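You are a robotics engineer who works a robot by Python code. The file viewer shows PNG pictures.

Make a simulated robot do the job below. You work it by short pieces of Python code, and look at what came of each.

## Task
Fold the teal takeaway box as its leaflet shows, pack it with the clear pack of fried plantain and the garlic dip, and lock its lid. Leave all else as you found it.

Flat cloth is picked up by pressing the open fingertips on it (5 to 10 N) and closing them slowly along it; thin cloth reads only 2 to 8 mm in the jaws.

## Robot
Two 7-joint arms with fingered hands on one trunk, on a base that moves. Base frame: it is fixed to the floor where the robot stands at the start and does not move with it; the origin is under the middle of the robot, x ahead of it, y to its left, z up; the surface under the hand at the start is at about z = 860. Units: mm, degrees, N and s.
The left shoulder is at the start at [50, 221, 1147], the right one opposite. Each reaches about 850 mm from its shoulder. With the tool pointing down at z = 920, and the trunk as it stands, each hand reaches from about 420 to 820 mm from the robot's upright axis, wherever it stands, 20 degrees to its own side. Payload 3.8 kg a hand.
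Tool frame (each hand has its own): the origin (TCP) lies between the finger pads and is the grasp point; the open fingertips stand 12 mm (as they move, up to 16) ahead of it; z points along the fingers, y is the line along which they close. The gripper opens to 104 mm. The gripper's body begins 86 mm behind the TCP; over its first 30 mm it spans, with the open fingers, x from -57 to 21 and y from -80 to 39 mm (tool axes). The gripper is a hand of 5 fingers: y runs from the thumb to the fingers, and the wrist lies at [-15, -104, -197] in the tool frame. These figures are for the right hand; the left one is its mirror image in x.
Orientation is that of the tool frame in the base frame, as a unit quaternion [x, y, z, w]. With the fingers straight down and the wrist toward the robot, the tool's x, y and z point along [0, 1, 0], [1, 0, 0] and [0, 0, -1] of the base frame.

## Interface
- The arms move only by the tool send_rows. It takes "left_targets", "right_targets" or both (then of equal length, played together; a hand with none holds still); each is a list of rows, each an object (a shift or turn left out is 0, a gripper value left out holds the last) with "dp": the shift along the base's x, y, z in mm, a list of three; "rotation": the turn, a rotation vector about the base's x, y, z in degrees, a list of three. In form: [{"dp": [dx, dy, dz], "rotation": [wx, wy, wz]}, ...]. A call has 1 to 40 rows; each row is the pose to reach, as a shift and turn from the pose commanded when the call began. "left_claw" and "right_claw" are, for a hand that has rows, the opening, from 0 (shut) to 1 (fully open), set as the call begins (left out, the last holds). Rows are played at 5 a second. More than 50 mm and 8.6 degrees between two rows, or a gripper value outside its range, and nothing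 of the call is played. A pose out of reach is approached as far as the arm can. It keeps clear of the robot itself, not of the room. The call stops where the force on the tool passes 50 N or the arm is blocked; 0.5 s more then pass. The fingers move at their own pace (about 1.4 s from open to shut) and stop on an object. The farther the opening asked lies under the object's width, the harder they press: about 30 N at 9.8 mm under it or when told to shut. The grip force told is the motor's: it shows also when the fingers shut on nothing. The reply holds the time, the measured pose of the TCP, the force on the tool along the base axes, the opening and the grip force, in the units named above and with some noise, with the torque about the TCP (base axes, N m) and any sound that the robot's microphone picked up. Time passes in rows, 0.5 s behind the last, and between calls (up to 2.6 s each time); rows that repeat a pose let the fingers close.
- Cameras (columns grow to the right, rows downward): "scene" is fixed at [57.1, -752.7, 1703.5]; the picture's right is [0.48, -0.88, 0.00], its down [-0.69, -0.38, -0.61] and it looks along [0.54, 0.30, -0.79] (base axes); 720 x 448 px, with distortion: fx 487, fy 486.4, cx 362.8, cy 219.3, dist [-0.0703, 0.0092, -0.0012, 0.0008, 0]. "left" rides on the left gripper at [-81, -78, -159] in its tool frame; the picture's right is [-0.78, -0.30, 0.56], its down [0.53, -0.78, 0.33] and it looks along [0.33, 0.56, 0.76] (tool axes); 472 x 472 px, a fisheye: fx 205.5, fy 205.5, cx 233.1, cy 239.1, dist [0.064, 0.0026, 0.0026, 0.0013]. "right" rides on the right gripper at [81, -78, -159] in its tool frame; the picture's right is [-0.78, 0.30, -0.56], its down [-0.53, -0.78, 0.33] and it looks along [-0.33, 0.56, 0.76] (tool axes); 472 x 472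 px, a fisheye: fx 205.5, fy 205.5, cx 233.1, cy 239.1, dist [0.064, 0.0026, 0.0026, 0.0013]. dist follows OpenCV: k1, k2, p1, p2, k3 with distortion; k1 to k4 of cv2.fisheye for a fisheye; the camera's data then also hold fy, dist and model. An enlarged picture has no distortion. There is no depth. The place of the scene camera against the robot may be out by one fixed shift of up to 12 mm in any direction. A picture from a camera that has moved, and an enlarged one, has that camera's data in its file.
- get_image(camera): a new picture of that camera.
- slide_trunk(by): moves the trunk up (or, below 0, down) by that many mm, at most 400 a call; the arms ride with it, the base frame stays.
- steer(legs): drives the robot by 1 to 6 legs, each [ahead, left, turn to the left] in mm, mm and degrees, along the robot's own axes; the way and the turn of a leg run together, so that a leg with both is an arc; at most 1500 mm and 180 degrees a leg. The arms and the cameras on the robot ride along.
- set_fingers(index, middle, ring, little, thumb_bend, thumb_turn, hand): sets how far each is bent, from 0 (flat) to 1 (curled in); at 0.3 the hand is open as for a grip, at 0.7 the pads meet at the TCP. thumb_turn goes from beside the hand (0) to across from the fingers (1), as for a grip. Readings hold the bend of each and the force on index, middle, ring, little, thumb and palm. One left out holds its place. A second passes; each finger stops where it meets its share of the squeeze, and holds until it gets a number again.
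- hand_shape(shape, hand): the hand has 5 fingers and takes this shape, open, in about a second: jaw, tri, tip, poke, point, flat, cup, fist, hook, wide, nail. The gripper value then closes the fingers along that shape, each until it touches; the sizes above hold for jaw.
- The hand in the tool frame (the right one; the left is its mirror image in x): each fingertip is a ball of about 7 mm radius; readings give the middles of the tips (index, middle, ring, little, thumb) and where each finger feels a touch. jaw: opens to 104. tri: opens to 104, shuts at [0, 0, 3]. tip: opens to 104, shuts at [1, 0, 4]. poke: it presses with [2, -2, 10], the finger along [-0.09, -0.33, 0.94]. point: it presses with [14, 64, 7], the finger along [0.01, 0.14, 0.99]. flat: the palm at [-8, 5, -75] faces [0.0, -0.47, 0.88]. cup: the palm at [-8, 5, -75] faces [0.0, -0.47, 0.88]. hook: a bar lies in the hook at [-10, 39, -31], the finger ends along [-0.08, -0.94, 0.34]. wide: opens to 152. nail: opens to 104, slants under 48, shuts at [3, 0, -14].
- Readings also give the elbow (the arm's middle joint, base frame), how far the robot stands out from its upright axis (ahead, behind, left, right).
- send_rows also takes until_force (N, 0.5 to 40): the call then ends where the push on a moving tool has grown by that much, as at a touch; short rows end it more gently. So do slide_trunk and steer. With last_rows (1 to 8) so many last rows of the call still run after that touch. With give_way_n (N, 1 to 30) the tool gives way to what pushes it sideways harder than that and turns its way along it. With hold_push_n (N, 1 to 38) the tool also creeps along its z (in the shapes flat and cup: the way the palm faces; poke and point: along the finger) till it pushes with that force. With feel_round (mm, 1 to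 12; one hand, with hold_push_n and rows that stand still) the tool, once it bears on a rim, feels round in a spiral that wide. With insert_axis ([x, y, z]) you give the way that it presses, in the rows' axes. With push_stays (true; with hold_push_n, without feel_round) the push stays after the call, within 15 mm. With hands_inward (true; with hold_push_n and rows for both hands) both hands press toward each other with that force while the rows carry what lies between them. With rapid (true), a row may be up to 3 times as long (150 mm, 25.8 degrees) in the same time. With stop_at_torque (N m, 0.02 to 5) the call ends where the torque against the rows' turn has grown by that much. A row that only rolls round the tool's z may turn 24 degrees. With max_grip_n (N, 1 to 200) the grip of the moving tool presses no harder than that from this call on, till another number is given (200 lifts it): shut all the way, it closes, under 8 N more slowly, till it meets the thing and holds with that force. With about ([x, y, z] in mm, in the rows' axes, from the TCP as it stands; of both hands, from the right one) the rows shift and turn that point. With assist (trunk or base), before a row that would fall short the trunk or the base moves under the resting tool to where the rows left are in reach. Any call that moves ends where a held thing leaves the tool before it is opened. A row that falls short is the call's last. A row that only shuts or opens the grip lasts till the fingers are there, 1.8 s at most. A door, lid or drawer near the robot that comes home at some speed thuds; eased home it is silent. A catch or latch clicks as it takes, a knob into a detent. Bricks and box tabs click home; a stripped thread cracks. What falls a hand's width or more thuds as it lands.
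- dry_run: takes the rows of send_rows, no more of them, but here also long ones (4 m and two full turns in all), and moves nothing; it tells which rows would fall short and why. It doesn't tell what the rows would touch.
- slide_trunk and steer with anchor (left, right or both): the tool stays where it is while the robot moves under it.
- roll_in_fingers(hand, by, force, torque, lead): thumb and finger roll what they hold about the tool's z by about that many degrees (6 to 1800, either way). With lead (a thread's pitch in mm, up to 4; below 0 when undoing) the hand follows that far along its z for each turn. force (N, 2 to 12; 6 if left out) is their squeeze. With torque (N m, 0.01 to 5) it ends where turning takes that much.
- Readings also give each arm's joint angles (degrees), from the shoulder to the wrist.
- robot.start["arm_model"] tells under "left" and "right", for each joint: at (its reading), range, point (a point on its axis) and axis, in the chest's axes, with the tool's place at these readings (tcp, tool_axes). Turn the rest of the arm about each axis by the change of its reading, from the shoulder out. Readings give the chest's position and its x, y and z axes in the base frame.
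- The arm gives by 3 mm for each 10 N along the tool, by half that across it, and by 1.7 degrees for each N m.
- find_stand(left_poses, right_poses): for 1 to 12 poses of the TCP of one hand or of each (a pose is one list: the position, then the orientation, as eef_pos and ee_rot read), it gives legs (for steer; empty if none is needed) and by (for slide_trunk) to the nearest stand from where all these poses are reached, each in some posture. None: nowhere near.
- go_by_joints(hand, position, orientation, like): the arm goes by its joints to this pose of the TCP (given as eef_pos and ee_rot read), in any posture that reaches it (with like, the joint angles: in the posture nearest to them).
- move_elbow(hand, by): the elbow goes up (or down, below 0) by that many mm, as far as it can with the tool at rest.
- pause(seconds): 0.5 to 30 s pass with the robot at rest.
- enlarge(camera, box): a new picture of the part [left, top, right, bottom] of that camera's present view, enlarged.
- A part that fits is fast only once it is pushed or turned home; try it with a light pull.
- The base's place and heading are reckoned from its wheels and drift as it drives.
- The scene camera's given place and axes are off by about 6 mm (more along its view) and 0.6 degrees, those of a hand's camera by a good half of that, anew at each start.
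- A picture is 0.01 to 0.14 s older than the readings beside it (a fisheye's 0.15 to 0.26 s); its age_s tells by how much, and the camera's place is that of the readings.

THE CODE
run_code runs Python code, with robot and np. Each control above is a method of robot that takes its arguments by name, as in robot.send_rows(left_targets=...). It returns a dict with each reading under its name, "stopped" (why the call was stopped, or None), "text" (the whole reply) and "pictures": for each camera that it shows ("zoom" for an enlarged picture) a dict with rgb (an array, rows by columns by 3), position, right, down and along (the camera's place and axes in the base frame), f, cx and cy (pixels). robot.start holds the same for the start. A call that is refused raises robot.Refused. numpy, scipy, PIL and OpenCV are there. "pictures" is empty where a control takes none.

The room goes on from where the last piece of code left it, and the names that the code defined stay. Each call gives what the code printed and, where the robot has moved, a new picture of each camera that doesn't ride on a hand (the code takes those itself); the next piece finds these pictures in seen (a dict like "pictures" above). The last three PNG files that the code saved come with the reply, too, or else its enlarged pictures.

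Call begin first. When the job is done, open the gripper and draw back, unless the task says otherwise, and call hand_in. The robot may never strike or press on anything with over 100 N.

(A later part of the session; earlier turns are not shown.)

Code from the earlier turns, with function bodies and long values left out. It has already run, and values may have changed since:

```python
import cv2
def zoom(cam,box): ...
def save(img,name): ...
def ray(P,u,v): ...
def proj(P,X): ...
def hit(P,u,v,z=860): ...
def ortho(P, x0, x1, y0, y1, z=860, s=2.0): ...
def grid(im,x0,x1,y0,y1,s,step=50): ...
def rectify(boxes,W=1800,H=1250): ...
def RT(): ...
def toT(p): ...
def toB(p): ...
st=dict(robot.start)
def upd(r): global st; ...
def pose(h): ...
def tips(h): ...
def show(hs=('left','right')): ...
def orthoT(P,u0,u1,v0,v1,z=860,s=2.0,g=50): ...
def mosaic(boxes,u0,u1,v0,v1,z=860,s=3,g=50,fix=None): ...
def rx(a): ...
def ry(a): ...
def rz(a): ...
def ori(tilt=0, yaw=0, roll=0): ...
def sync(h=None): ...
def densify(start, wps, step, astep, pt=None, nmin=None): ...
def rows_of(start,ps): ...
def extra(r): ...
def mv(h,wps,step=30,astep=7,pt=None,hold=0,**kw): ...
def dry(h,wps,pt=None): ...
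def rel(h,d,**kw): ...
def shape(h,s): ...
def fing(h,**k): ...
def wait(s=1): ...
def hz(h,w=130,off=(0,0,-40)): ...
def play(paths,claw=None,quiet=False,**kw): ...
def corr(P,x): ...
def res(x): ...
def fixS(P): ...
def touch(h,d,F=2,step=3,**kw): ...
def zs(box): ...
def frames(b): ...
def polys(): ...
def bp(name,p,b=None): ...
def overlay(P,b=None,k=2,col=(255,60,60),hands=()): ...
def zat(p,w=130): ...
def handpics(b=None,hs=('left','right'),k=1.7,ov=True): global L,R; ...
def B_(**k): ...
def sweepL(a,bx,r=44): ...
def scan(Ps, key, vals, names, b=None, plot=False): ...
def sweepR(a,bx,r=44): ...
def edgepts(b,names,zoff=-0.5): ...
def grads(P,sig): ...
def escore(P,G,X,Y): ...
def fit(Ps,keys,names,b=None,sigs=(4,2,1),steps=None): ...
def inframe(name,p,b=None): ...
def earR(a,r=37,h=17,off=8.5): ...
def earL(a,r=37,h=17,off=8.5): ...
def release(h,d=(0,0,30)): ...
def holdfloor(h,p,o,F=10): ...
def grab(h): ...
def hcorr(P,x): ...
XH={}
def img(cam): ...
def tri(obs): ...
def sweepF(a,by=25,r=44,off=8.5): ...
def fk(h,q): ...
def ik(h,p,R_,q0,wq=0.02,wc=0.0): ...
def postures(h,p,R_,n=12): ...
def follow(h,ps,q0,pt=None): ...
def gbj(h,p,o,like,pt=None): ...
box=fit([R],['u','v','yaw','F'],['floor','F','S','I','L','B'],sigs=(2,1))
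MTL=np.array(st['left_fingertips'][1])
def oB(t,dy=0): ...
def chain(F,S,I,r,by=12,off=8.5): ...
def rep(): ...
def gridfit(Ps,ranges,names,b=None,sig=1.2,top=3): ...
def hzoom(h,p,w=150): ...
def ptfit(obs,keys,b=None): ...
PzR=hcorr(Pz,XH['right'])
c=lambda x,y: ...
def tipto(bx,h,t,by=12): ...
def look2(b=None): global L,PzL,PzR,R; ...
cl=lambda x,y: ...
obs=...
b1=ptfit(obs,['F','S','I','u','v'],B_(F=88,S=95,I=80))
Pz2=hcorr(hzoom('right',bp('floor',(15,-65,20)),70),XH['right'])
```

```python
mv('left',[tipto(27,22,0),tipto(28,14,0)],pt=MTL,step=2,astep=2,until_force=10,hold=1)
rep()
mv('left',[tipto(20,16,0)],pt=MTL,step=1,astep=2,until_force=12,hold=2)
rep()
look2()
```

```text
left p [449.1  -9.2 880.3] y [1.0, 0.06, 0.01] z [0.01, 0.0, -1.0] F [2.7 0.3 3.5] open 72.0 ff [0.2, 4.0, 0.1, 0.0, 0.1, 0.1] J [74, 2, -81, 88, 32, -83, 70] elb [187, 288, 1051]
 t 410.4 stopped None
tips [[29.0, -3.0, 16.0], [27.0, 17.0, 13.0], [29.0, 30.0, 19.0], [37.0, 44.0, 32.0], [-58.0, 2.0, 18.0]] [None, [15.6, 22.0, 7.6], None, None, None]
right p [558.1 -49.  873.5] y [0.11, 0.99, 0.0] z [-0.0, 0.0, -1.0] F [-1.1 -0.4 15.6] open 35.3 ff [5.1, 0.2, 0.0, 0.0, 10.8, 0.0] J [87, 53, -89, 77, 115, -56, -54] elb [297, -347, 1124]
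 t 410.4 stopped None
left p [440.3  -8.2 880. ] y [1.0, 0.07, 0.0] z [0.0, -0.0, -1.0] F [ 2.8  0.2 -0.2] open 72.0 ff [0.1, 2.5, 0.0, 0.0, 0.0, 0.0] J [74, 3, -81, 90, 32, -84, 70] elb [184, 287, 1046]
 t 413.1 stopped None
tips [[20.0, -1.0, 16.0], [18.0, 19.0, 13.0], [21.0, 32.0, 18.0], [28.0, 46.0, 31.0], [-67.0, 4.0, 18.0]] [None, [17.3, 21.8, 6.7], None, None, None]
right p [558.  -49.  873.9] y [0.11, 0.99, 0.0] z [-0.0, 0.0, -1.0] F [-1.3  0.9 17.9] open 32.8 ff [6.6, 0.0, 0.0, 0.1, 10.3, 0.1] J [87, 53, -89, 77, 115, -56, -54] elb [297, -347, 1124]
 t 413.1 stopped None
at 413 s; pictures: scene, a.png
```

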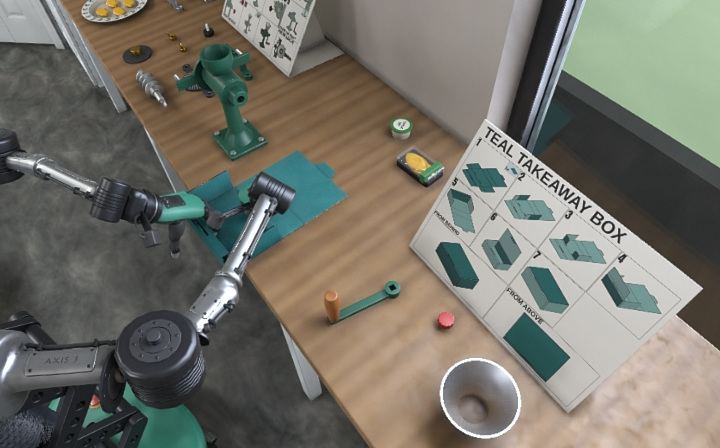

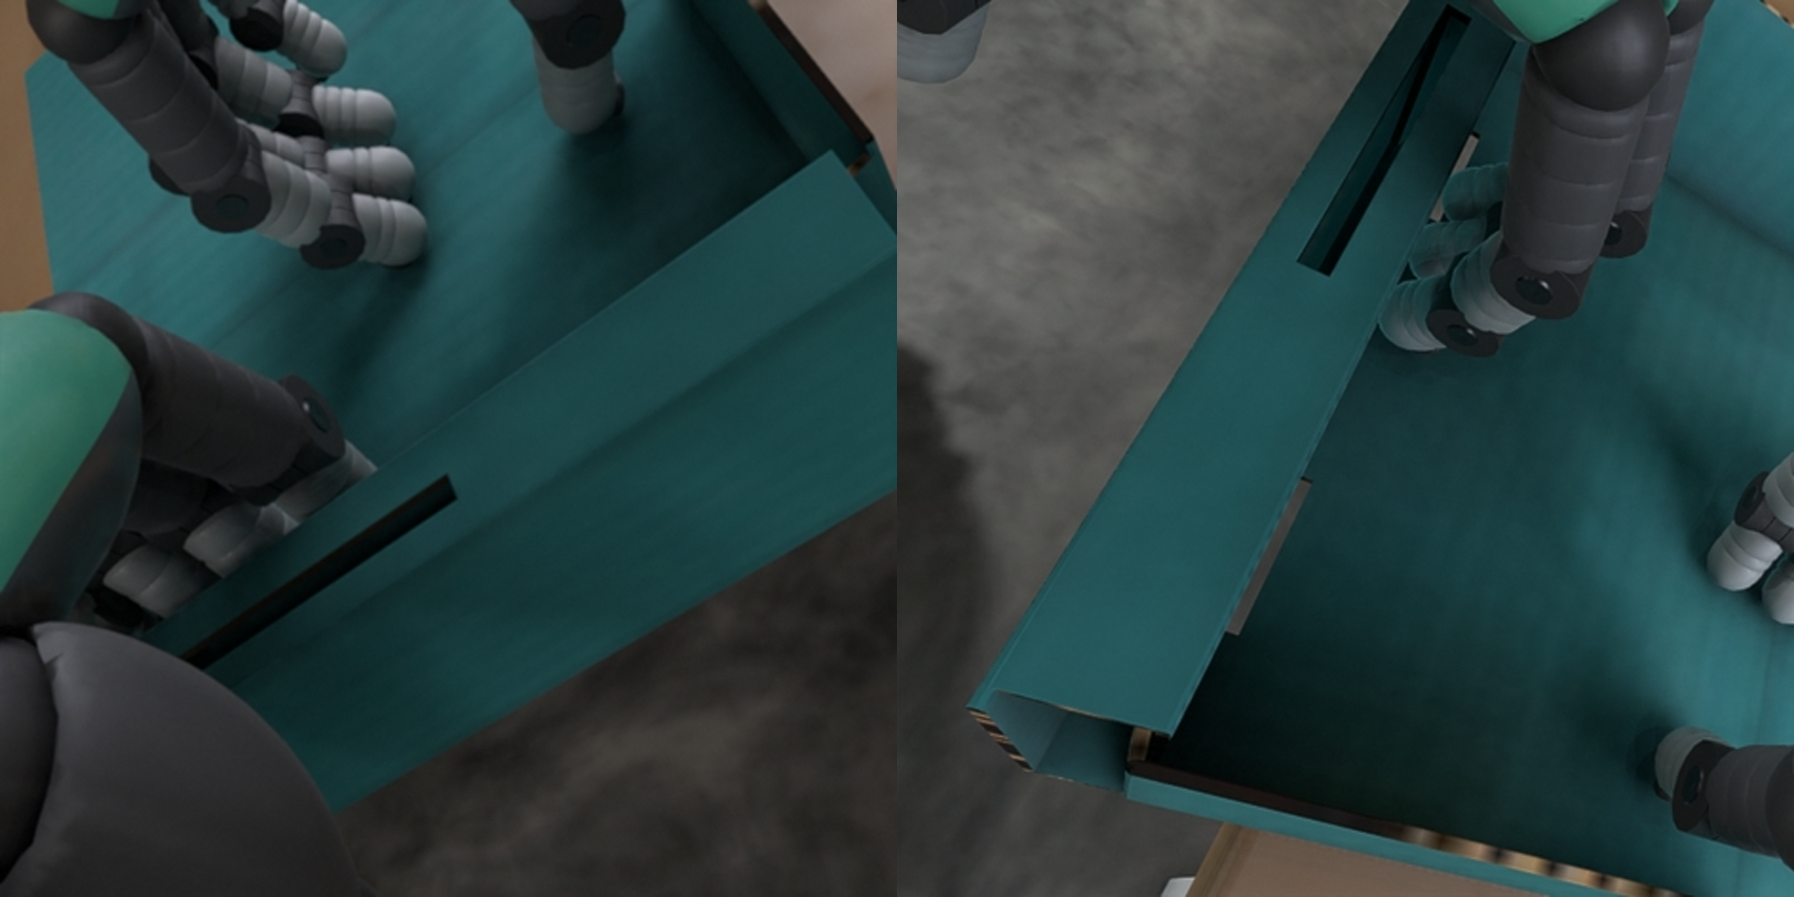

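```python
print(st['text'])
mv('left',[tipto(22,13,0),tipto(24.5,11.5,0)],pt=MTL,step=0.7,astep=2,until_force=12,hold=2)
rep()
look2()
```

```text
time: 413.1
left_eef_pos: [397.6, -189.4, 880.0]
left_ee_rot: [0.822, 0.569, 0.001, 0.002]
left_contact_force: [2.6, -1.0, -0.2]
left_mean force: [2.77, -1.03, 0.3]
left_torque: [-0.01, -0.04, 0.0]
left_opening: 72.0
left_grip_force: 0.7
left_shape: fingers
left_bend: [0.55, 0.53, 0.55, 0.5, 0.34, 0.98]
left_finger forces: [0.1, 2.5, 0.0, 0.0, 0.0, 0.0]
left_fingertips: [[-4.4, 27.2, 3.0], [15.0, 25.1, 6.0], [28.1, 28.0, 1.0], [42.3, 34.9, -12.2], [0.2, -59.8, 0.9]]
left_touch: [-, [17.3, 21.8, 6.7], -, -, -]
left_joint angles: [74.1, 2.7, -81.2, 90.2, 31.9, -84.5, 70.5]
left_elbow: [285.8, 185.6, 1046.3]
right_eef_pos: [487.9, -275.1, 873.9]
right_ee_rot: [0.263, 0.965, 0.001, -0.001]
right_contact_force: [-0.8, 1.3, 17.9]
right_mean force: [-1.95, 0.81, 17.01]
right_still pressing with: 17
right_torque: [-0.04, 0.19, 0.0]
right_opening: 32.8
right_grip_force: 0.2
right_shape: jaw
right_bend: [0.57, 0.57, 0.57, 0.57, 0.58, 1.0]
right_finger forces: [6.6, 0.0, 0.0, 0.1, 10.3, 0.1]
right_fingertips: [[5.4, 24.4, 3.9], [-10.8, 24.7, 4.0], [-26.7, 25.0, -0.1], [-43.3, 27.7, -11.3], [-0.5, -24.1, 3.0]]
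right_touch: [[10.3, 25.0, 11.3], -, -, -, [4.2, -29.3, 11.8]]
right_joint angles: [86.7, 53.0, -89.0, 77.1, 115.0, -55.9, -53.7]
right_elbow: [126.8, -439.0, 1123.6]
left joints allow a turn about the tool's z of: [130.0, -60.0]
trunk travel left (down, up): [-236.0, 220.0]
robot x, y, heading: [-50.6, 24.9, -7.5]
stands out: [644.0, 366.0, 321.0, 499.0]
chest position: [-48.1, 23.3, 1164.3]
chest axes: [[0.9836, -0.1288, -0.126], [0.1298, 0.9915, -0.0007], [0.125, -0.0156, 0.992]]
left p [444.7 -10.8 876.4] y [1.0, 0.07, 0.0] z [0.0, -0.0, -1.0] F [1.3 0.3 2.7] open 71.3 ff [0.0, 3.6, 0.1, 0.0, 0.0, 0.1] J [74, 2, -81, 89, 32, -84, 70] elb [188, 288, 1046]
 t 415.8 stopped None
tips [[24.0, -5.0, 12.0], [20.0, 16.0, 9.0], [25.0, 28.0, 15.0], [32.0, 43.0, 28.0], [-62.0, 1.0, 14.0]] [None, [13.1, 22.4, 11.1], None, None, None]
right p [557.8 -49.1 873.5] y [0.11, 0.99, 0.0] z [-0.0, 0.0, -1.0] F [-1.1 -0.  16.7] open 35.7 ff [5.2, 0.1, 0.0, 0.1, 11.1, 0.1] J [87, 53, -89, 77, 115, -56, -54] elb [297, -347, 1124]
 t 415.8 stopped None
at 416 s; pictures: scene, a.png
```

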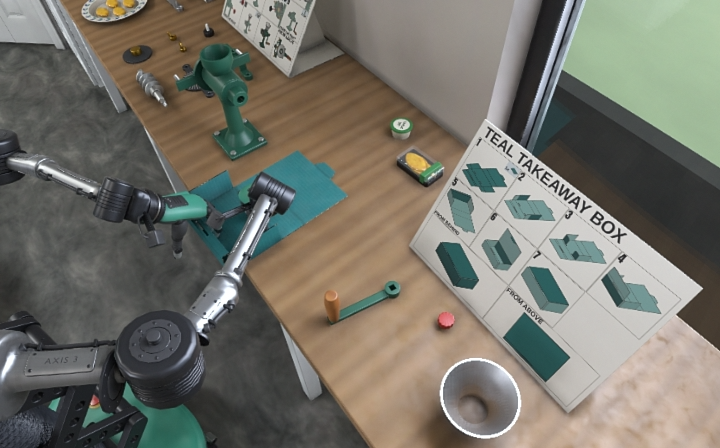

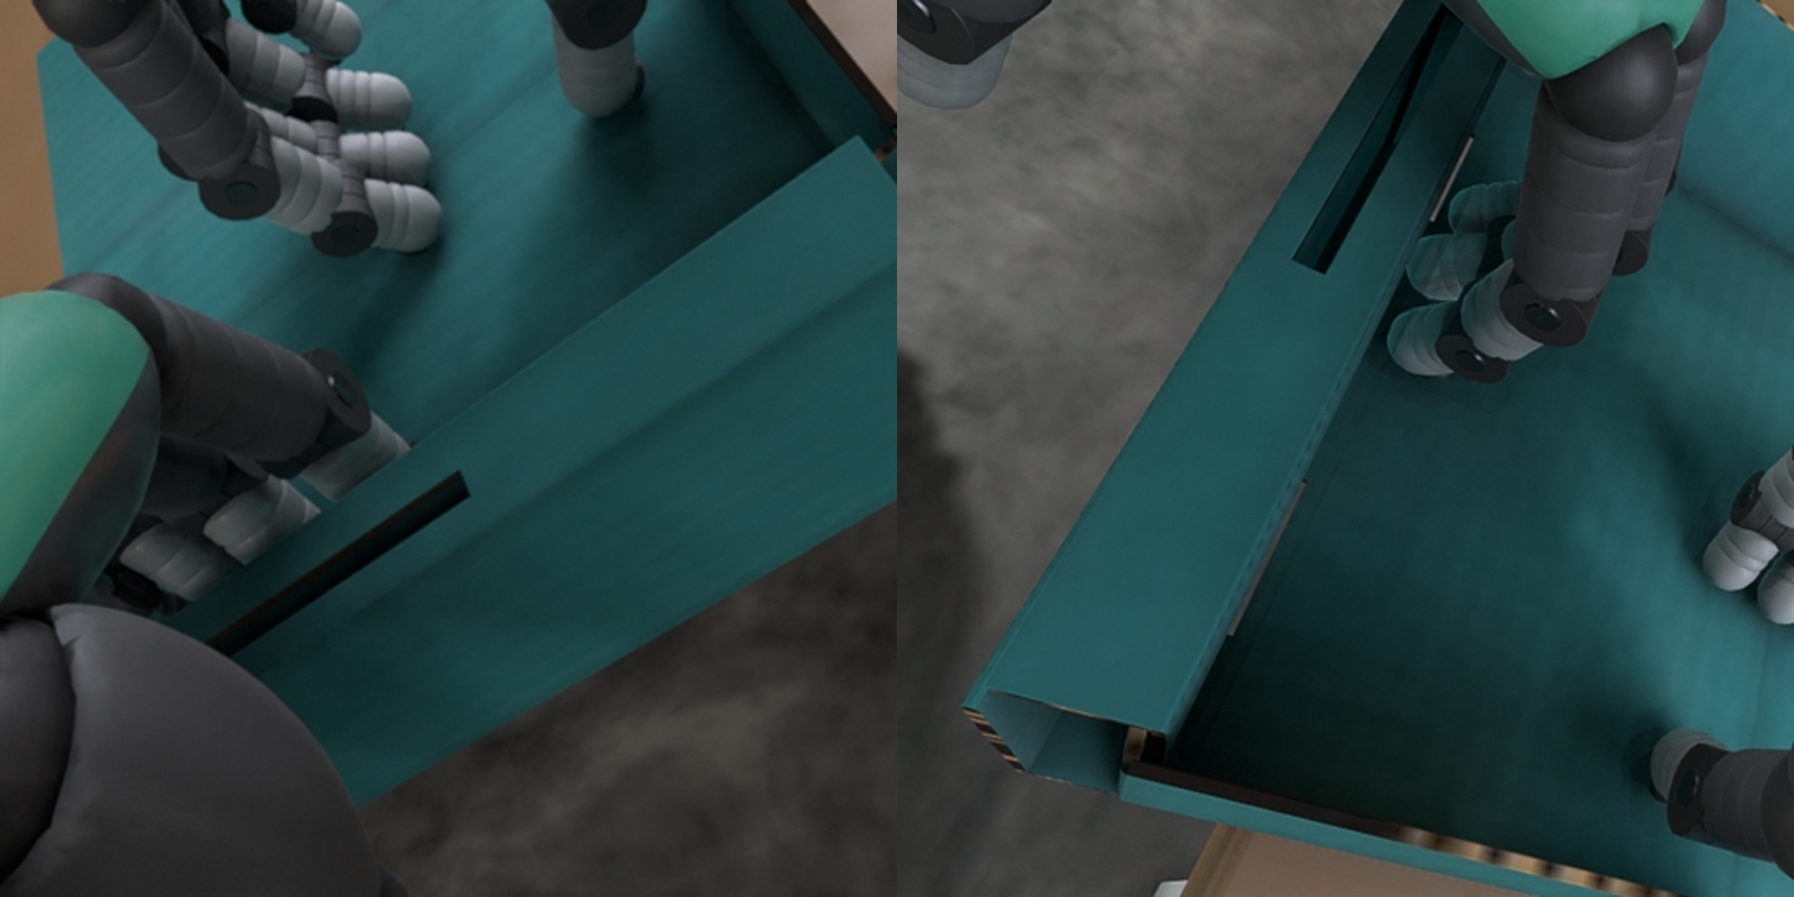

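```python
mv('left',[tipto(27,13,0),tipto(36,14,0)],pt=MTL,step=1,astep=2,until_force=12,hold=2)
rep()
look2()
```

```text
left p [455.9  -8.4 878.7] y [1.0, 0.07, 0.0] z [0.0, -0.0, -1.0] F [0.3 0.  0. ] open 71.3 ff [0.0, 0.0, 0.1, 0.0, 0.1, 0.0] J [74, 2, -81, 86, 32, -82, 68] elb [187, 284, 1049]
 t 419.3 stopped None
tips [[35.0, -3.0, 15.0], [32.0, 18.0, 11.0], [36.0, 30.0, 17.0], [43.0, 45.0, 30.0], [-51.0, 2.0, 17.0]] [None, [13.1, 22.4, 11.1], None, None, None]
right p [558.  -49.3 873.6] y [0.11, 0.99, 0.0] z [-0.0, 0.0, -1.0] F [-1.5 -0.1 16.1] open 35.0 ff [2.9, 0.0, 0.1, 0.0, 13.8, 0.0] J [87, 53, -89, 77, 115, -56, -54] elb [297, -347, 1124]
 t 419.3 stopped None
at 419 s; pictures: scene, a.png
```

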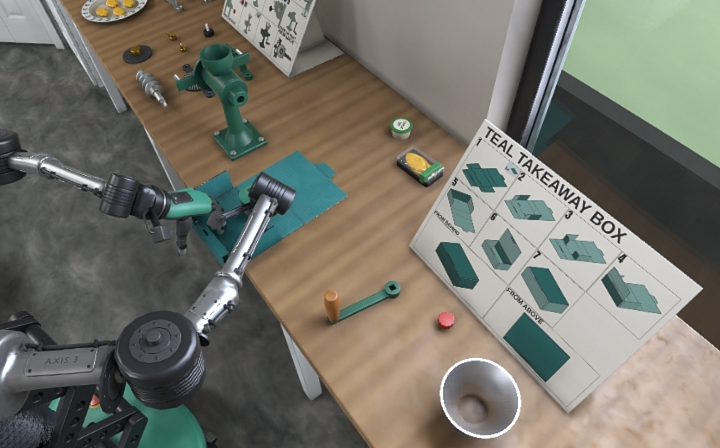

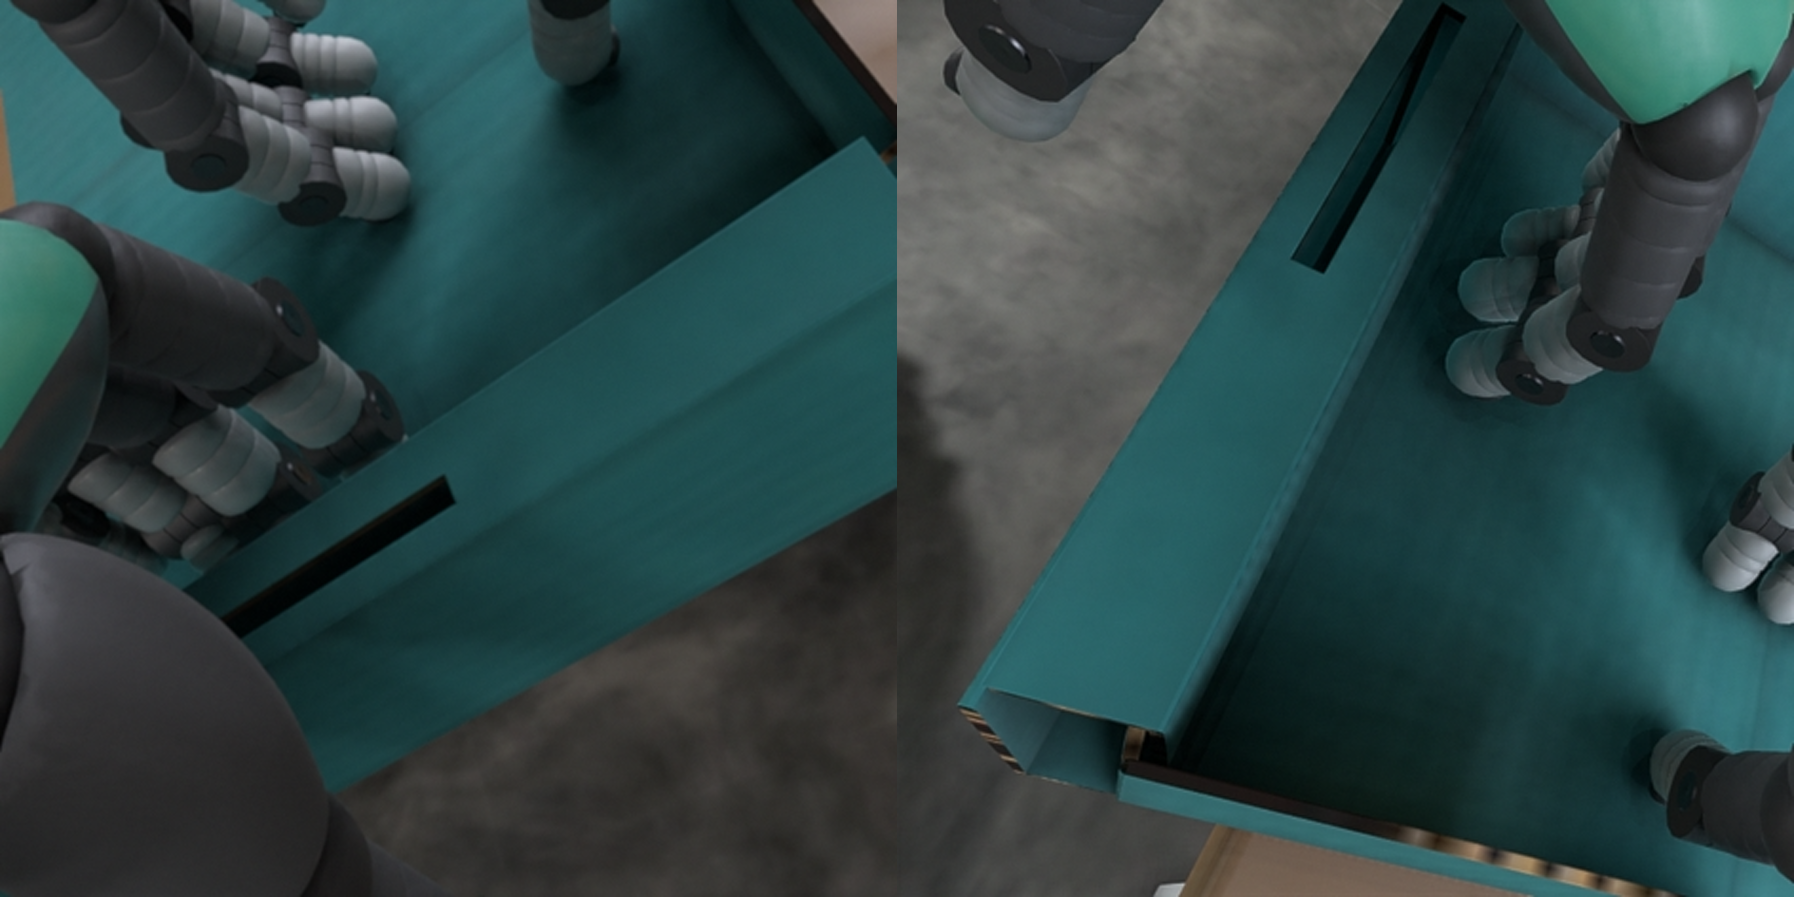

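```python
mv('left',[tipto(42,30,0),tipto(42,78,0),tipto(13,78,0)],pt=MTL,step=10,hold=1,quiet=True)
touch('left',(0,0,-16),F=9,step=1)
rep();print([l for l in st['text'].split('\n') if 'sound' in l or 'click' in l])
rel('left',(0,0,-2),step=0.5,hold=2)
rep();look2()
release('left',(0,0,20))
```

```text
>> heard: click, click | stopped in row 16 (left hand): the force on the tool changed by as much as was asked; the commanded pose now lies on the row's line, as far along as the tool got
left p [433.9 -11.5 932.9] y [1.0, 0.06, 0.01] z [0.01, 0.0, -1.0] F [ 1.1 -1.   3.3] open 71.3 ff [0.0, 2.7, 0.0, 0.1, 0.0, 0.1] J [78, 2, -77, 94, 35, -90, 69] elb [191, 291, 1067]
 t 426.1 stopped None
  tips [[460.9, -15.7, 929.8], [456.0, 5.6, 926.5], [374.2, -15.2, 931.5]] stopped in row 16 (left hand): the force on the tool changed by as much as was asked; the commanded pose now lies on the row's line, as far along as the tool got
tips [[13.0, -5.0, 69.0], [10.0, 16.0, 66.0], [14.0, 28.0, 72.0], [21.0, 43.0, 84.0], [-73.0, 1.0, 71.0]] [None, [12.9, 23.8, 11.4], None, None, None]
right p [557.9 -48.8 873.6] y [0.11, 0.99, 0.01] z [0.0, 0.01, -1.0] F [-1.6  0.5 15. ] open 34.9 ff [6.9, 0.0, 0.0, 0.1, 9.4, 0.1] J [86, 53, -89, 77, 115, -56, -54] elb [300, -349, 1122]
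 t 426.1 stopped None
[]
left p [433.8 -11.7 932.6] y [1.0, 0.06, 0.01] z [0.01, 0.0, -1.0] F [ 1.3 -0.4  3.9] open 71.3 ff [0.0, 5.1, 0.1, 0.0, 0.0, 0.1] J [78, 2, -77, 94, 35, -91, 69] elb [193, 291, 1064]
 t 427.6 stopped None
tips [[13.0, -5.0, 69.0], [10.0, 16.0, 65.0], [14.0, 28.0, 72.0], [21.0, 43.0, 84.0], [-73.0, 1.0, 70.0]] [None, [12.0, 23.0, 12.7], None, None, None]
right p [558.5 -49.4 873.6] y [0.11, 0.99, 0.0] z [-0.0, 0.0, -1.0] F [-0.2 -0.3 16.3] open 35.0 ff [5.5, 0.0, 0.0, 0.1, 10.6, 0.1] J [87, 53, -89, 77, 115, -56, -54] elb [300, -349, 1122]
 t 427.6 stopped None
at 429 s; pictures: scene, a.png
```

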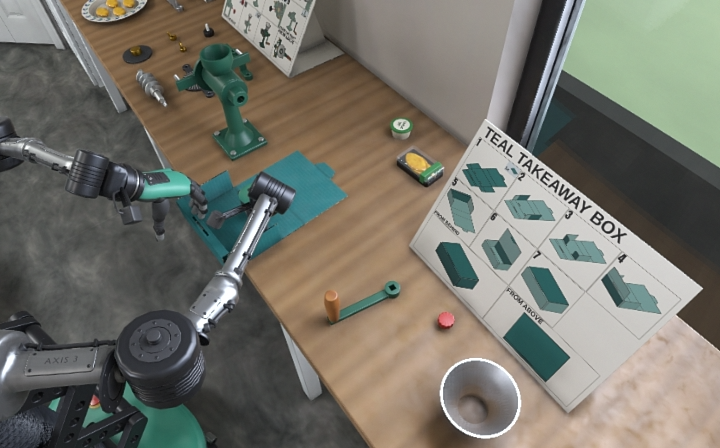

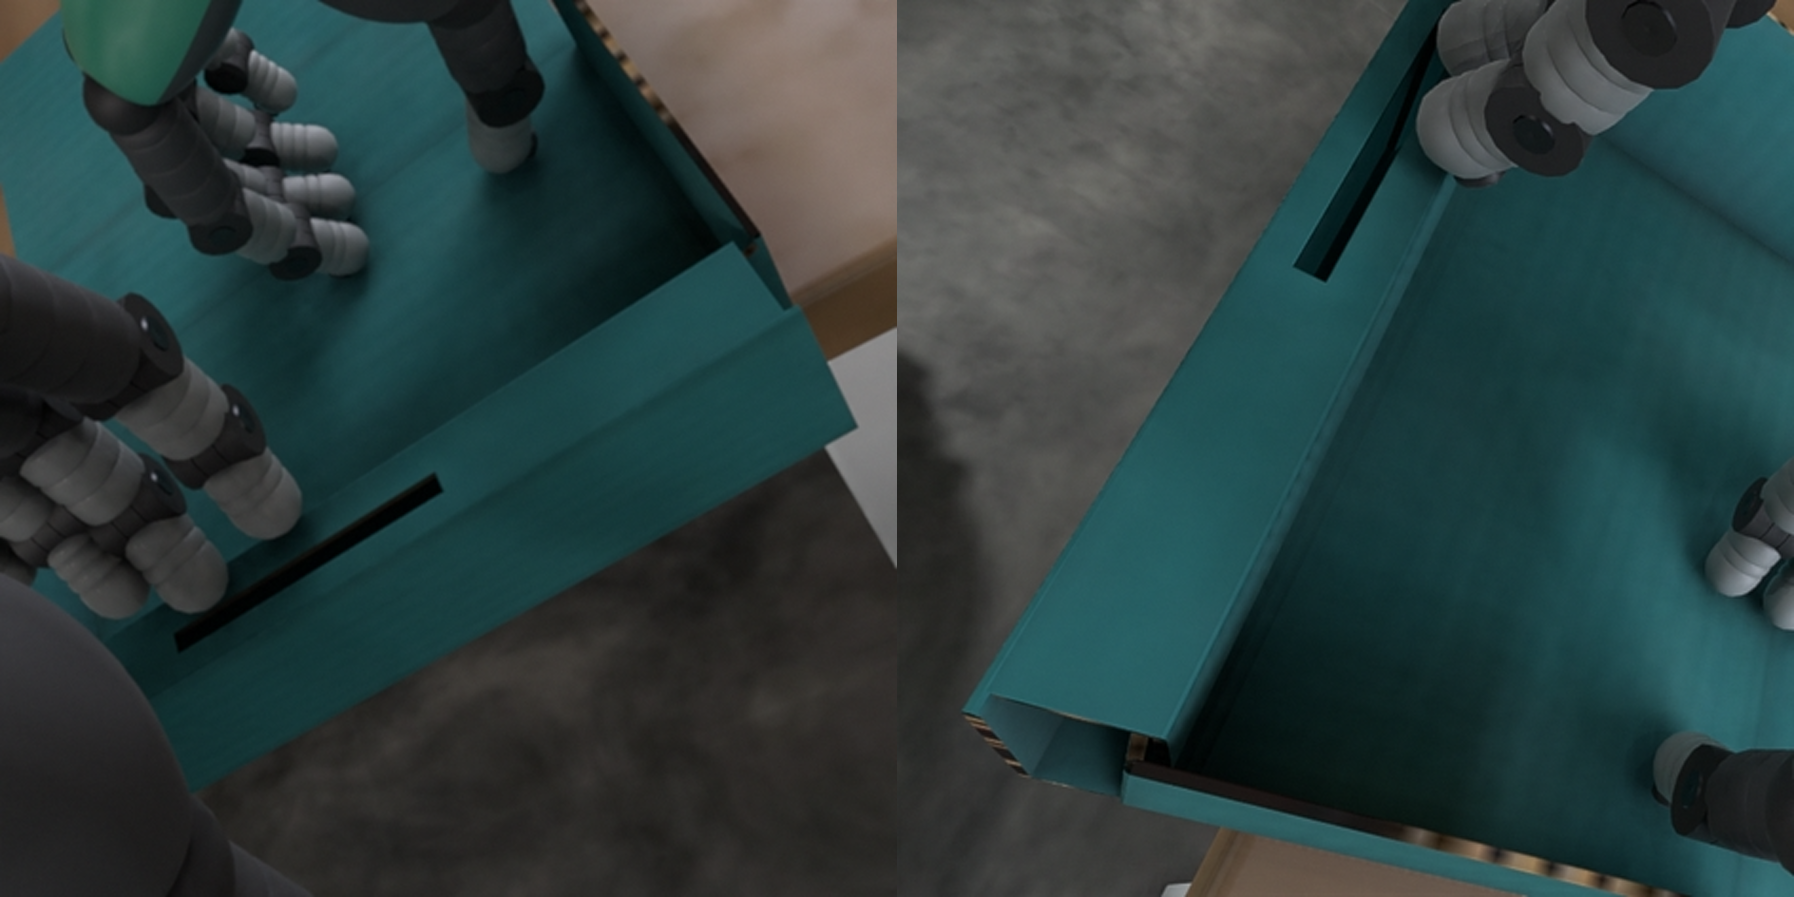

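```python
mv('left',((400,130,1010),ori(5,-20)),quiet=True)
release('right',(0,0,100))
mv('right',((470,-290,1040),ori(0,50)),hold=1)
box.update(F=88,S=92,I=88,eL=84,eR=84)
P=zat(bp('floor',(110,0,10)),200)
b1=fit([P],['u','v','yaw','L','R'],['floor','B','T','L','R'],sigs=(2,1))
b1=fit([P],['F'],['F','S'],b1,sigs=(2,1))
save(cv2.resize(P['rgb'],None,fx=2,fy=2,interpolation=cv2.INTER_CUBIC),'a.png');save(overlay(P,b1),'b.png')
```

```text
!! off target right [ -0.7   0.9 -10.9]
right p [ 470.8 -291.4 1038.4] y [0.64, 0.77, 0.0] z [0.0, -0.0, -1.0] F [0.2 1.  0.9] open 33.9 ff [0.0, 0.1, 0.0, 0.1, 0.0, 0.1] J [99, 101, -79, 108, 110, -69, -28] elb [112, -486, 1165]
 t 436.0 stopped None
{'u': 446.7, 'v': -9.9, 'yaw': 3.4, 'L': 91.6, 'R': 89.4} 8.51
{'F': 89.8} 9.34
at 436 s; pictures: scene, a.png, b.png
```

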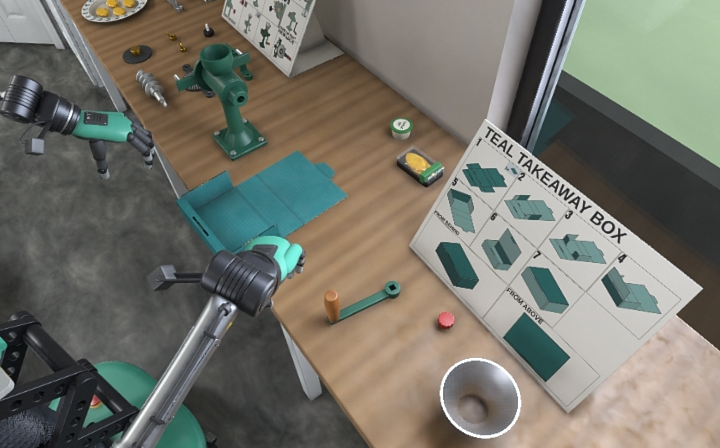

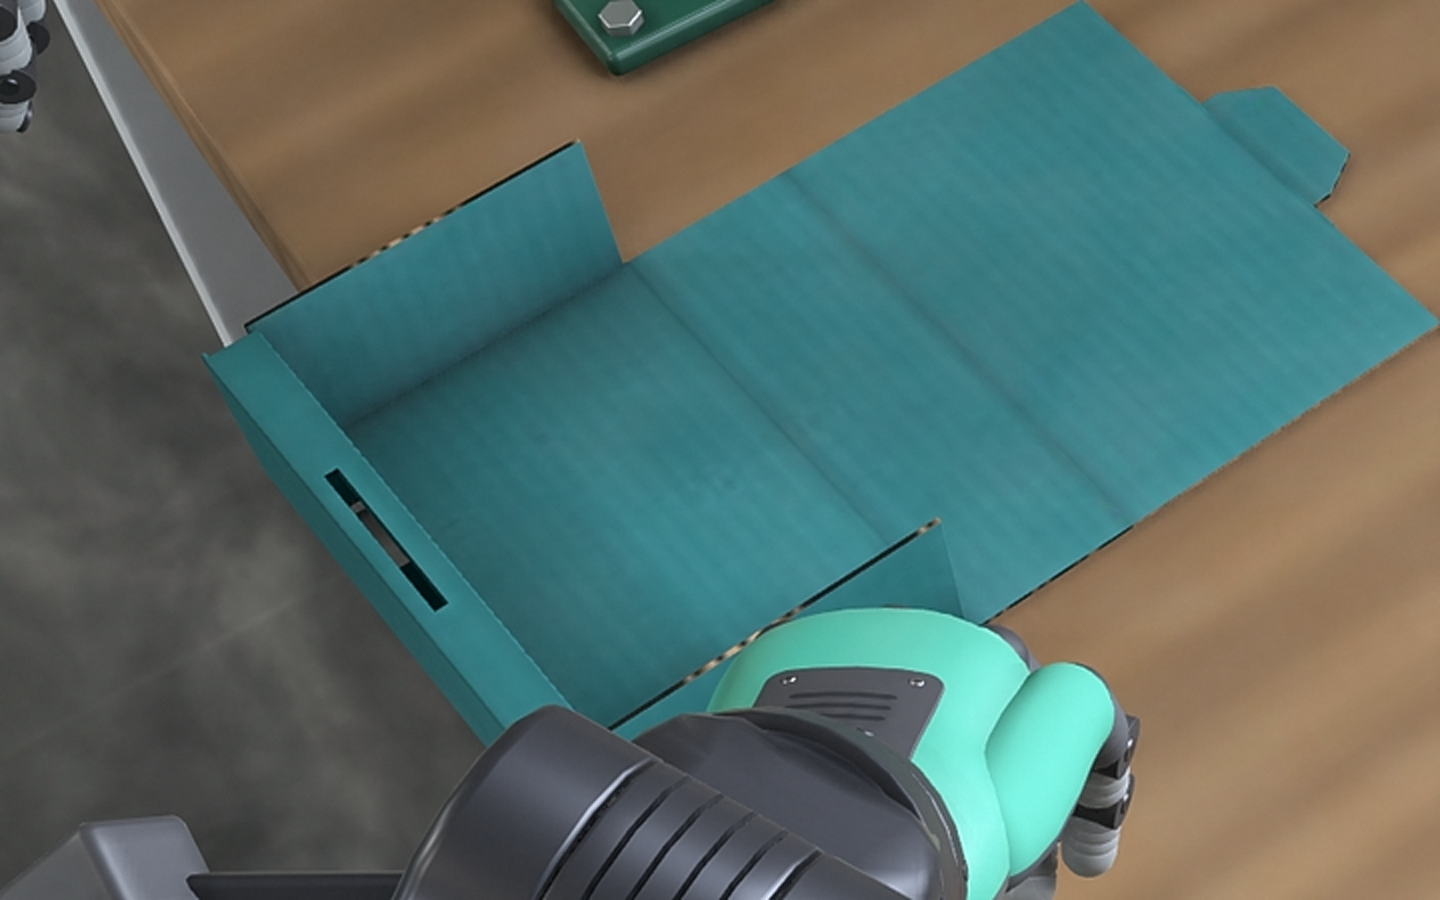

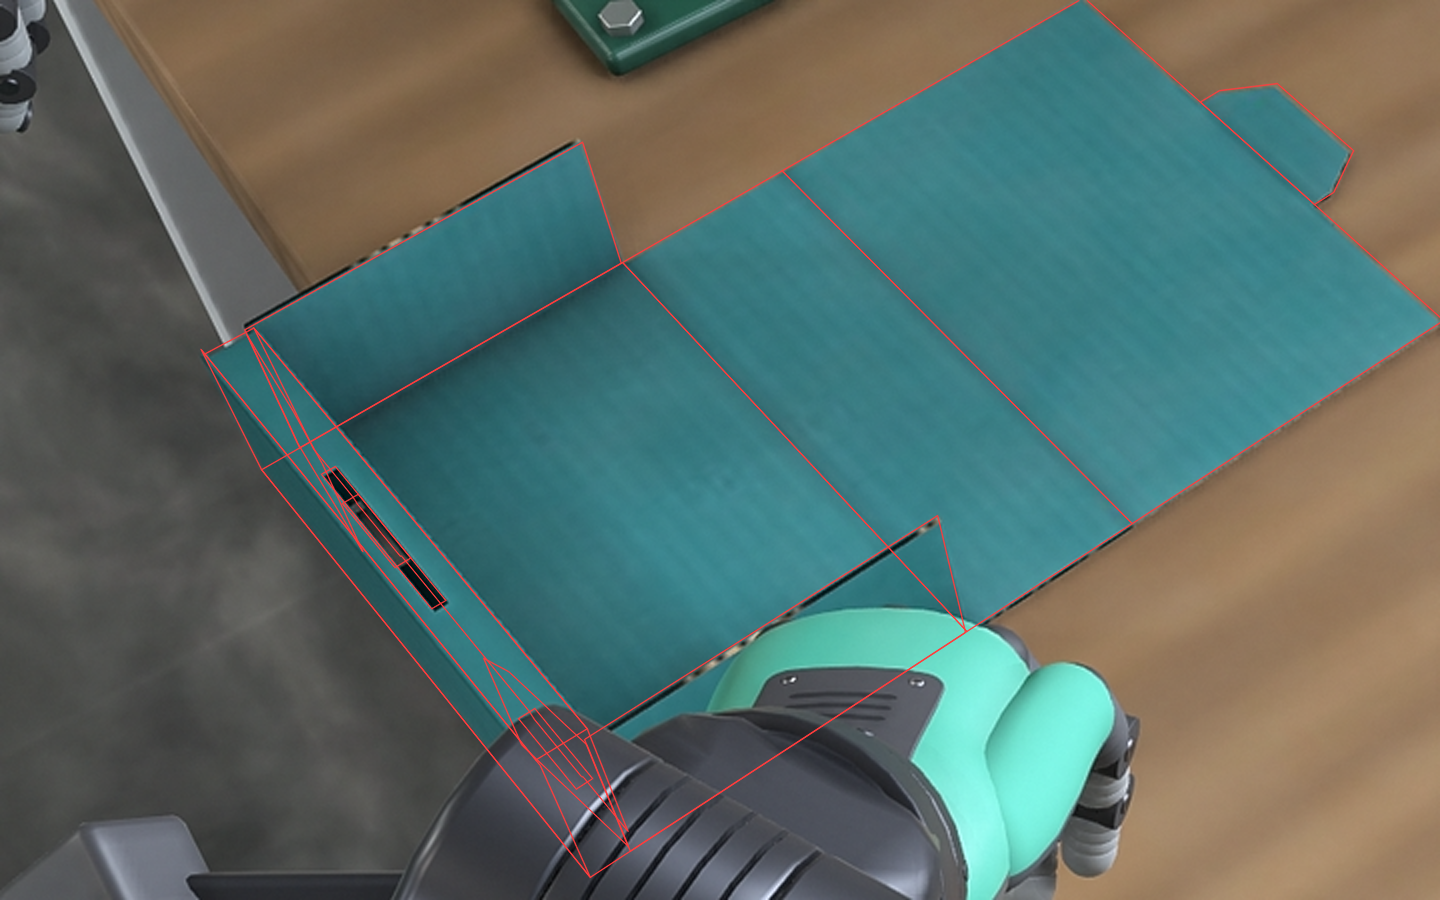

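```python
box=b1;box.update(L=90,R=89.5)
mv('left',((330,300,1030),ori(5,-20)),quiet=True)
r=upd(robot.steer(legs=[[0,0,-19]],anchor='both'));print(extra(r));wait(1.5);sync();show();print(st['robot x, y, heading'])
R=img('right');b2=fit([R],['u','v','yaw'],['floor','B','T','L','R'],sigs=(3,2,1));print({k:round(box[k],1) for k in('u','v','yaw')})
def boxat(cu,cv,yaw):
    o=np.array([cu,cv,0])-rz(yaw).apply([64,0,0]);return B_(u=o[0],v=o[1],yaw=yaw)
c0=bp('floor',(64,0,0));print(c0)
GP=(70,-96.7,40)
bs=[box,boxat(555,0,-10),boxat(572,15,-45),boxat(572,25,-80),boxat(570,30,-110)]
wG=[(bp('floor',GP,b),ori(0,b['yaw']+90)) for b in bs]
dry('right',[(wG[0][0]+[0,0,70],wG[0][1])]+wG)
for b in bs: print(b['yaw'],[bp(n,p,b)[:2].round().tolist() for n,p in [('T',(122,96)),('T',(122,-96)),('tab',(15,-15)),('floor',(0,96)),('floor',(0,-96))]])
save(overlay(R,b2,1.8),'a.png')
```

```text
[]
left p [ 326.5  299.8 1030.1] y [0.94, -0.34, 0.08] z [0.07, -0.03, -1.0] F [-0.8 -0.   0.6] open 71.3 ff [0.0, 0.0, 0.1, 0.1, 0.0, 0.0] J [69, 114, -54, 140, 95, -47, 15] elb [-79, 499, 1222]
right p [ 470.6 -290.1 1038.2] y [0.64, 0.77, 0.0] z [0.0, -0.0, -1.0] F [0.2 0.2 0.3] open 33.9 ff [0.1, 0.0, 0.0, 0.0, 0.0, 0.0] J [100, 68, -82, 94, 108, -67, -28] elb [111, -482, 1175]
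 t 443.1 stopped None
[-52.2, 22.2, -26.1]
{'u': 448.4, 'v': -9.4, 'yaw': 3.5} 7.4
{'u': 446.7, 'v': -9.9, 'yaw': 3.4}
[510.6  -6.1 861. ]
every row is in reach
right fingertips at the last pose, as now bent (base frame): [[481.0, -157.0, 898.0], [470.0, -170.0, 898.0], [458.0, -181.0, 902.0], [449.0, -193.0, 914.0], [441.0, -127.0, 899.0]]
3.4200024922114682 [[751.0, 104.0], [762.0, -87.0], [773.0, -5.0], [441.0, 86.0], [452.0, -106.0]]
-10 [[814.0, 52.0], [781.0, -137.0], [810.0, -60.0], [509.0, 106.0], [475.0, -83.0]]
-45 [[814.0, -91.0], [678.0, -227.0], [746.0, -181.0], [595.0, 128.0], [459.0, -8.0]]
-80 [[709.0, -201.0], [520.0, -234.0], [603.0, -235.0], [655.0, 105.0], [466.0, 71.0]]
-110 [[576.0, -234.0], [395.0, -169.0], [466.0, -211.0], [682.0, 57.0], [502.0, 123.0]]
at 443 s; pictures: scene, a.png
```

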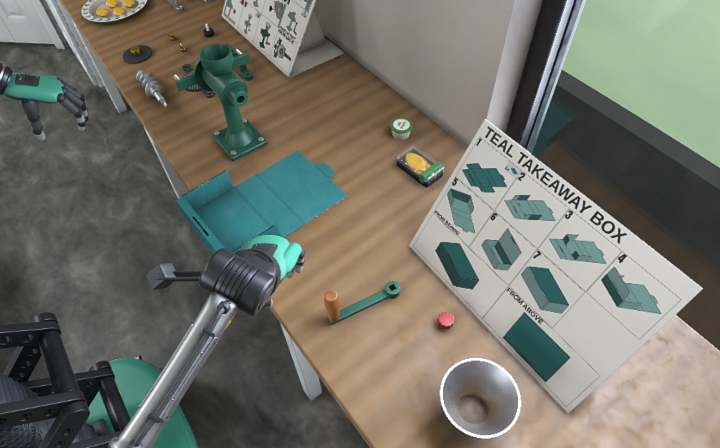

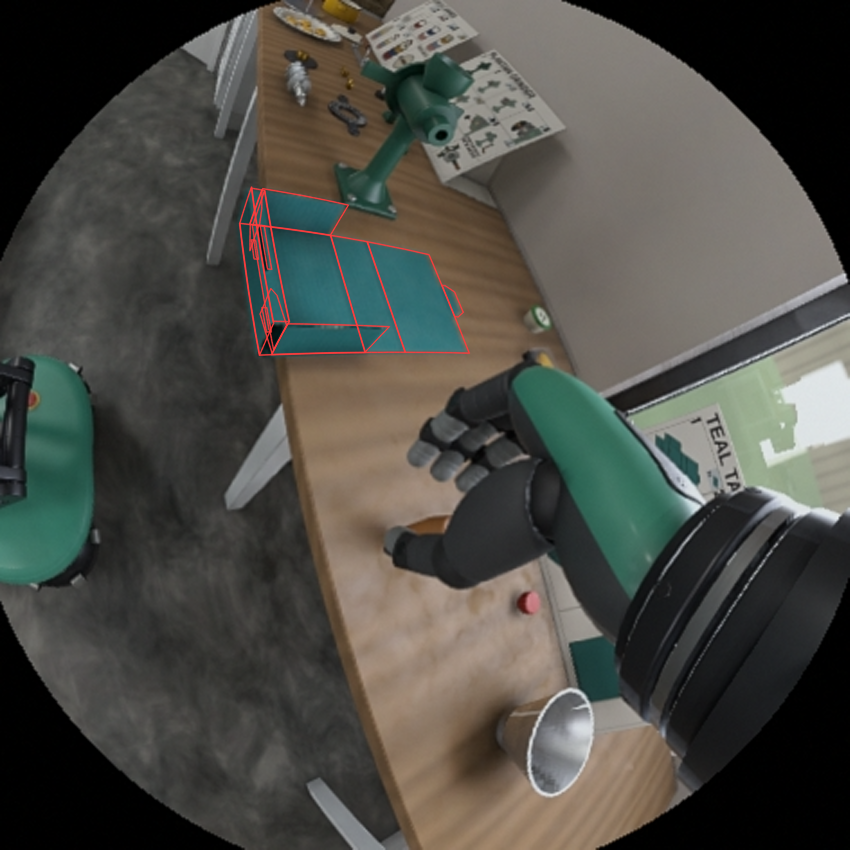

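```python
S0=fixS(robot.start['pictures']['scene'])
Sn=img('scene')
u0,u1,v0,v1,s=350,1080,-480,330,1.5
im=orthoT(S0,u0,u1,v0,v1,860,s)
for b in bs[1:]+[boxat(565,8,-25),boxat(572,20,-62)]:
    f=frames(b)
    for n,pl in polys():
        if n in('floor','B','T','tab'):
            X=np.array([(f[n]@np.array([x,y,0,1.]))[:3] for x,y in pl])
            cv2.polylines(im,[np.int32(np.c_[(v1-X[:,1])*s,(u1-X[:,0])*s])],True,(255,80,80),1,cv2.LINE_AA)
save(im,'a.png')
```

```text
at 443 s; pictures: a.png
```

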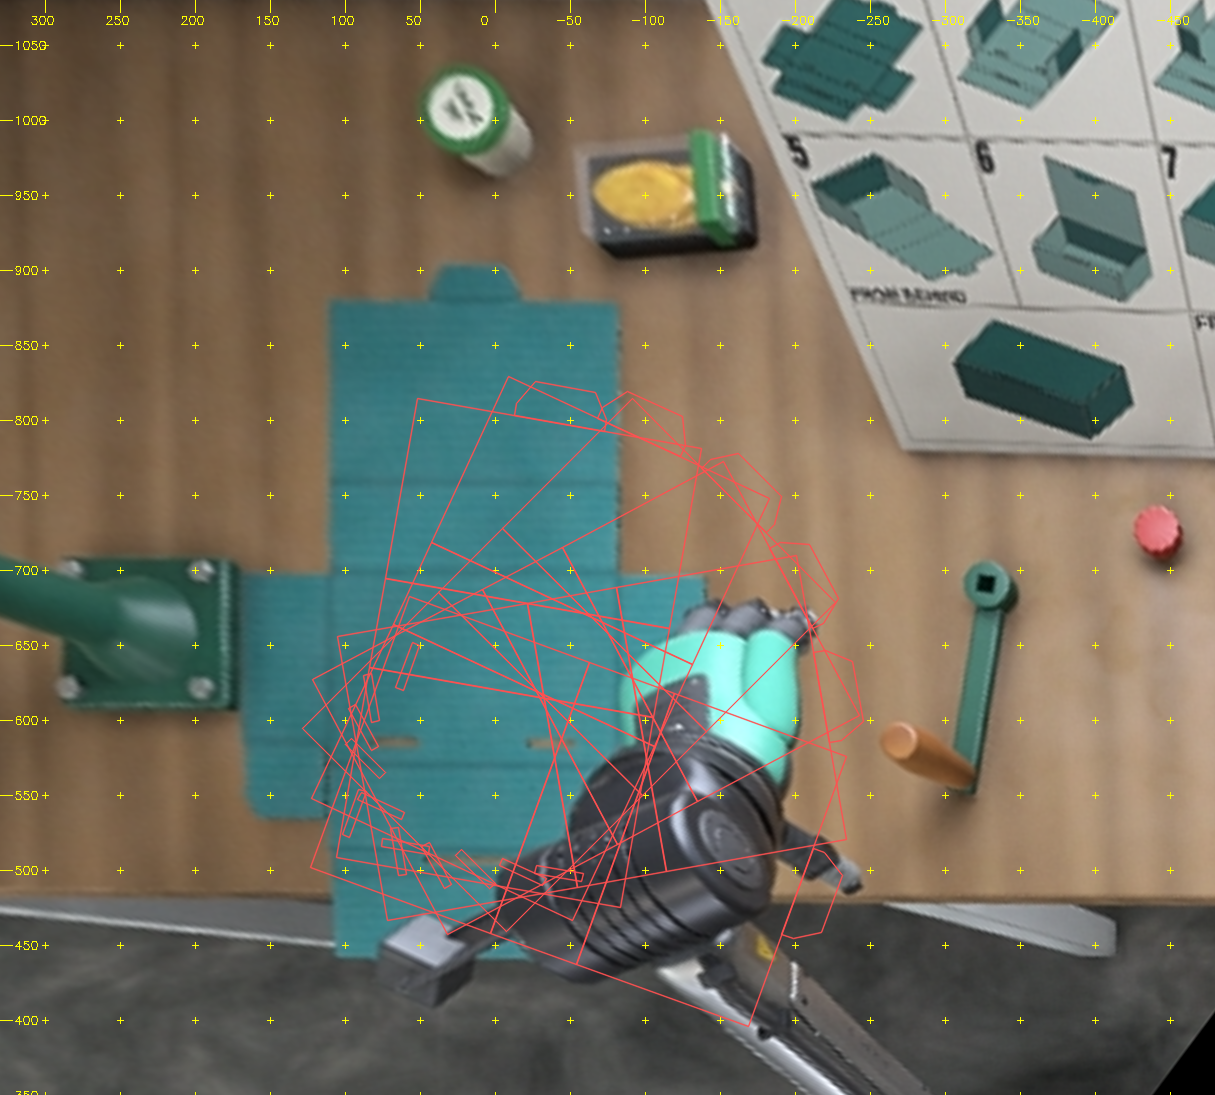

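```python
box.update(u=447.6,v=-9.7,yaw=3.5)
bs[0]=box
wG=[(bp('floor',GP,b),ori(0,b['yaw']+90)) for b in bs]
mv('right',[(wG[0][0]+[0,0,70],wG[0][1])],hold=2)
mv('right',[wG[0]],step=8,until_force=4,hold=2)
print([inframe('floor',t).round().tolist() for t in tips('right')])
mv('right',[wG[0]],claw=0.0,max_grip_n=10,hold=8)
print([inframe('floor',t).round().tolist() for t in tips('right')],st['right_grip_force'])
R=img('right');save(overlay(R,None,1.8),'a.png')
```

```text
right p [ 524.7 -100.7  971.8] y [-0.06, 1.0, -0.0] z [0.0, -0.0, -1.0] F [-0.4  0.7  0.7] open 34.2 ff [0.0, 0.0, 0.0, 0.1, 0.1, 0.0] J [94, 28, -82, 61, 118, -78, -66] elb [246, -343, 1147]
 t 445.2 stopped None
right p [ 524.3 -101.4  902.7] y [-0.06, 1.0, -0.0] z [0.0, -0.0, -1.0] F [0.8 0.8 0.5] open 34.2 ff [0.1, 0.1, 0.0, 0.0, 0.0, 0.0] J [87, 27, -82, 59, 115, -73, -70] elb [248, -339, 1114]
 t 448.6 stopped None
[[65.0, -72.0, 38.0], [82.0, -71.0, 37.0], [98.0, -71.0, 42.0], [114.0, -68.0, 53.0], [71.0, -121.0, 38.0]]
right p [ 524.3 -101.5  902.7] y [-0.06, 1.0, -0.0] z [0.0, -0.0, -1.0] F [ 0.4 -0.1  0.7] open 0.2 ff [7.8, 0.3, 1.6, 0.1, 9.7, 0.1] J [87, 27, -82, 59, 115, -73, -70] elb [248, -339, 1114]
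 t 451.6 stopped None
[[64.0, -93.0, 37.0], [82.0, -92.0, 38.0], [99.0, -94.0, 40.0], [113.0, -94.0, 55.0], [71.0, -105.0, 39.0]] 10.2
at 452 s; pictures: scene, a.png
```

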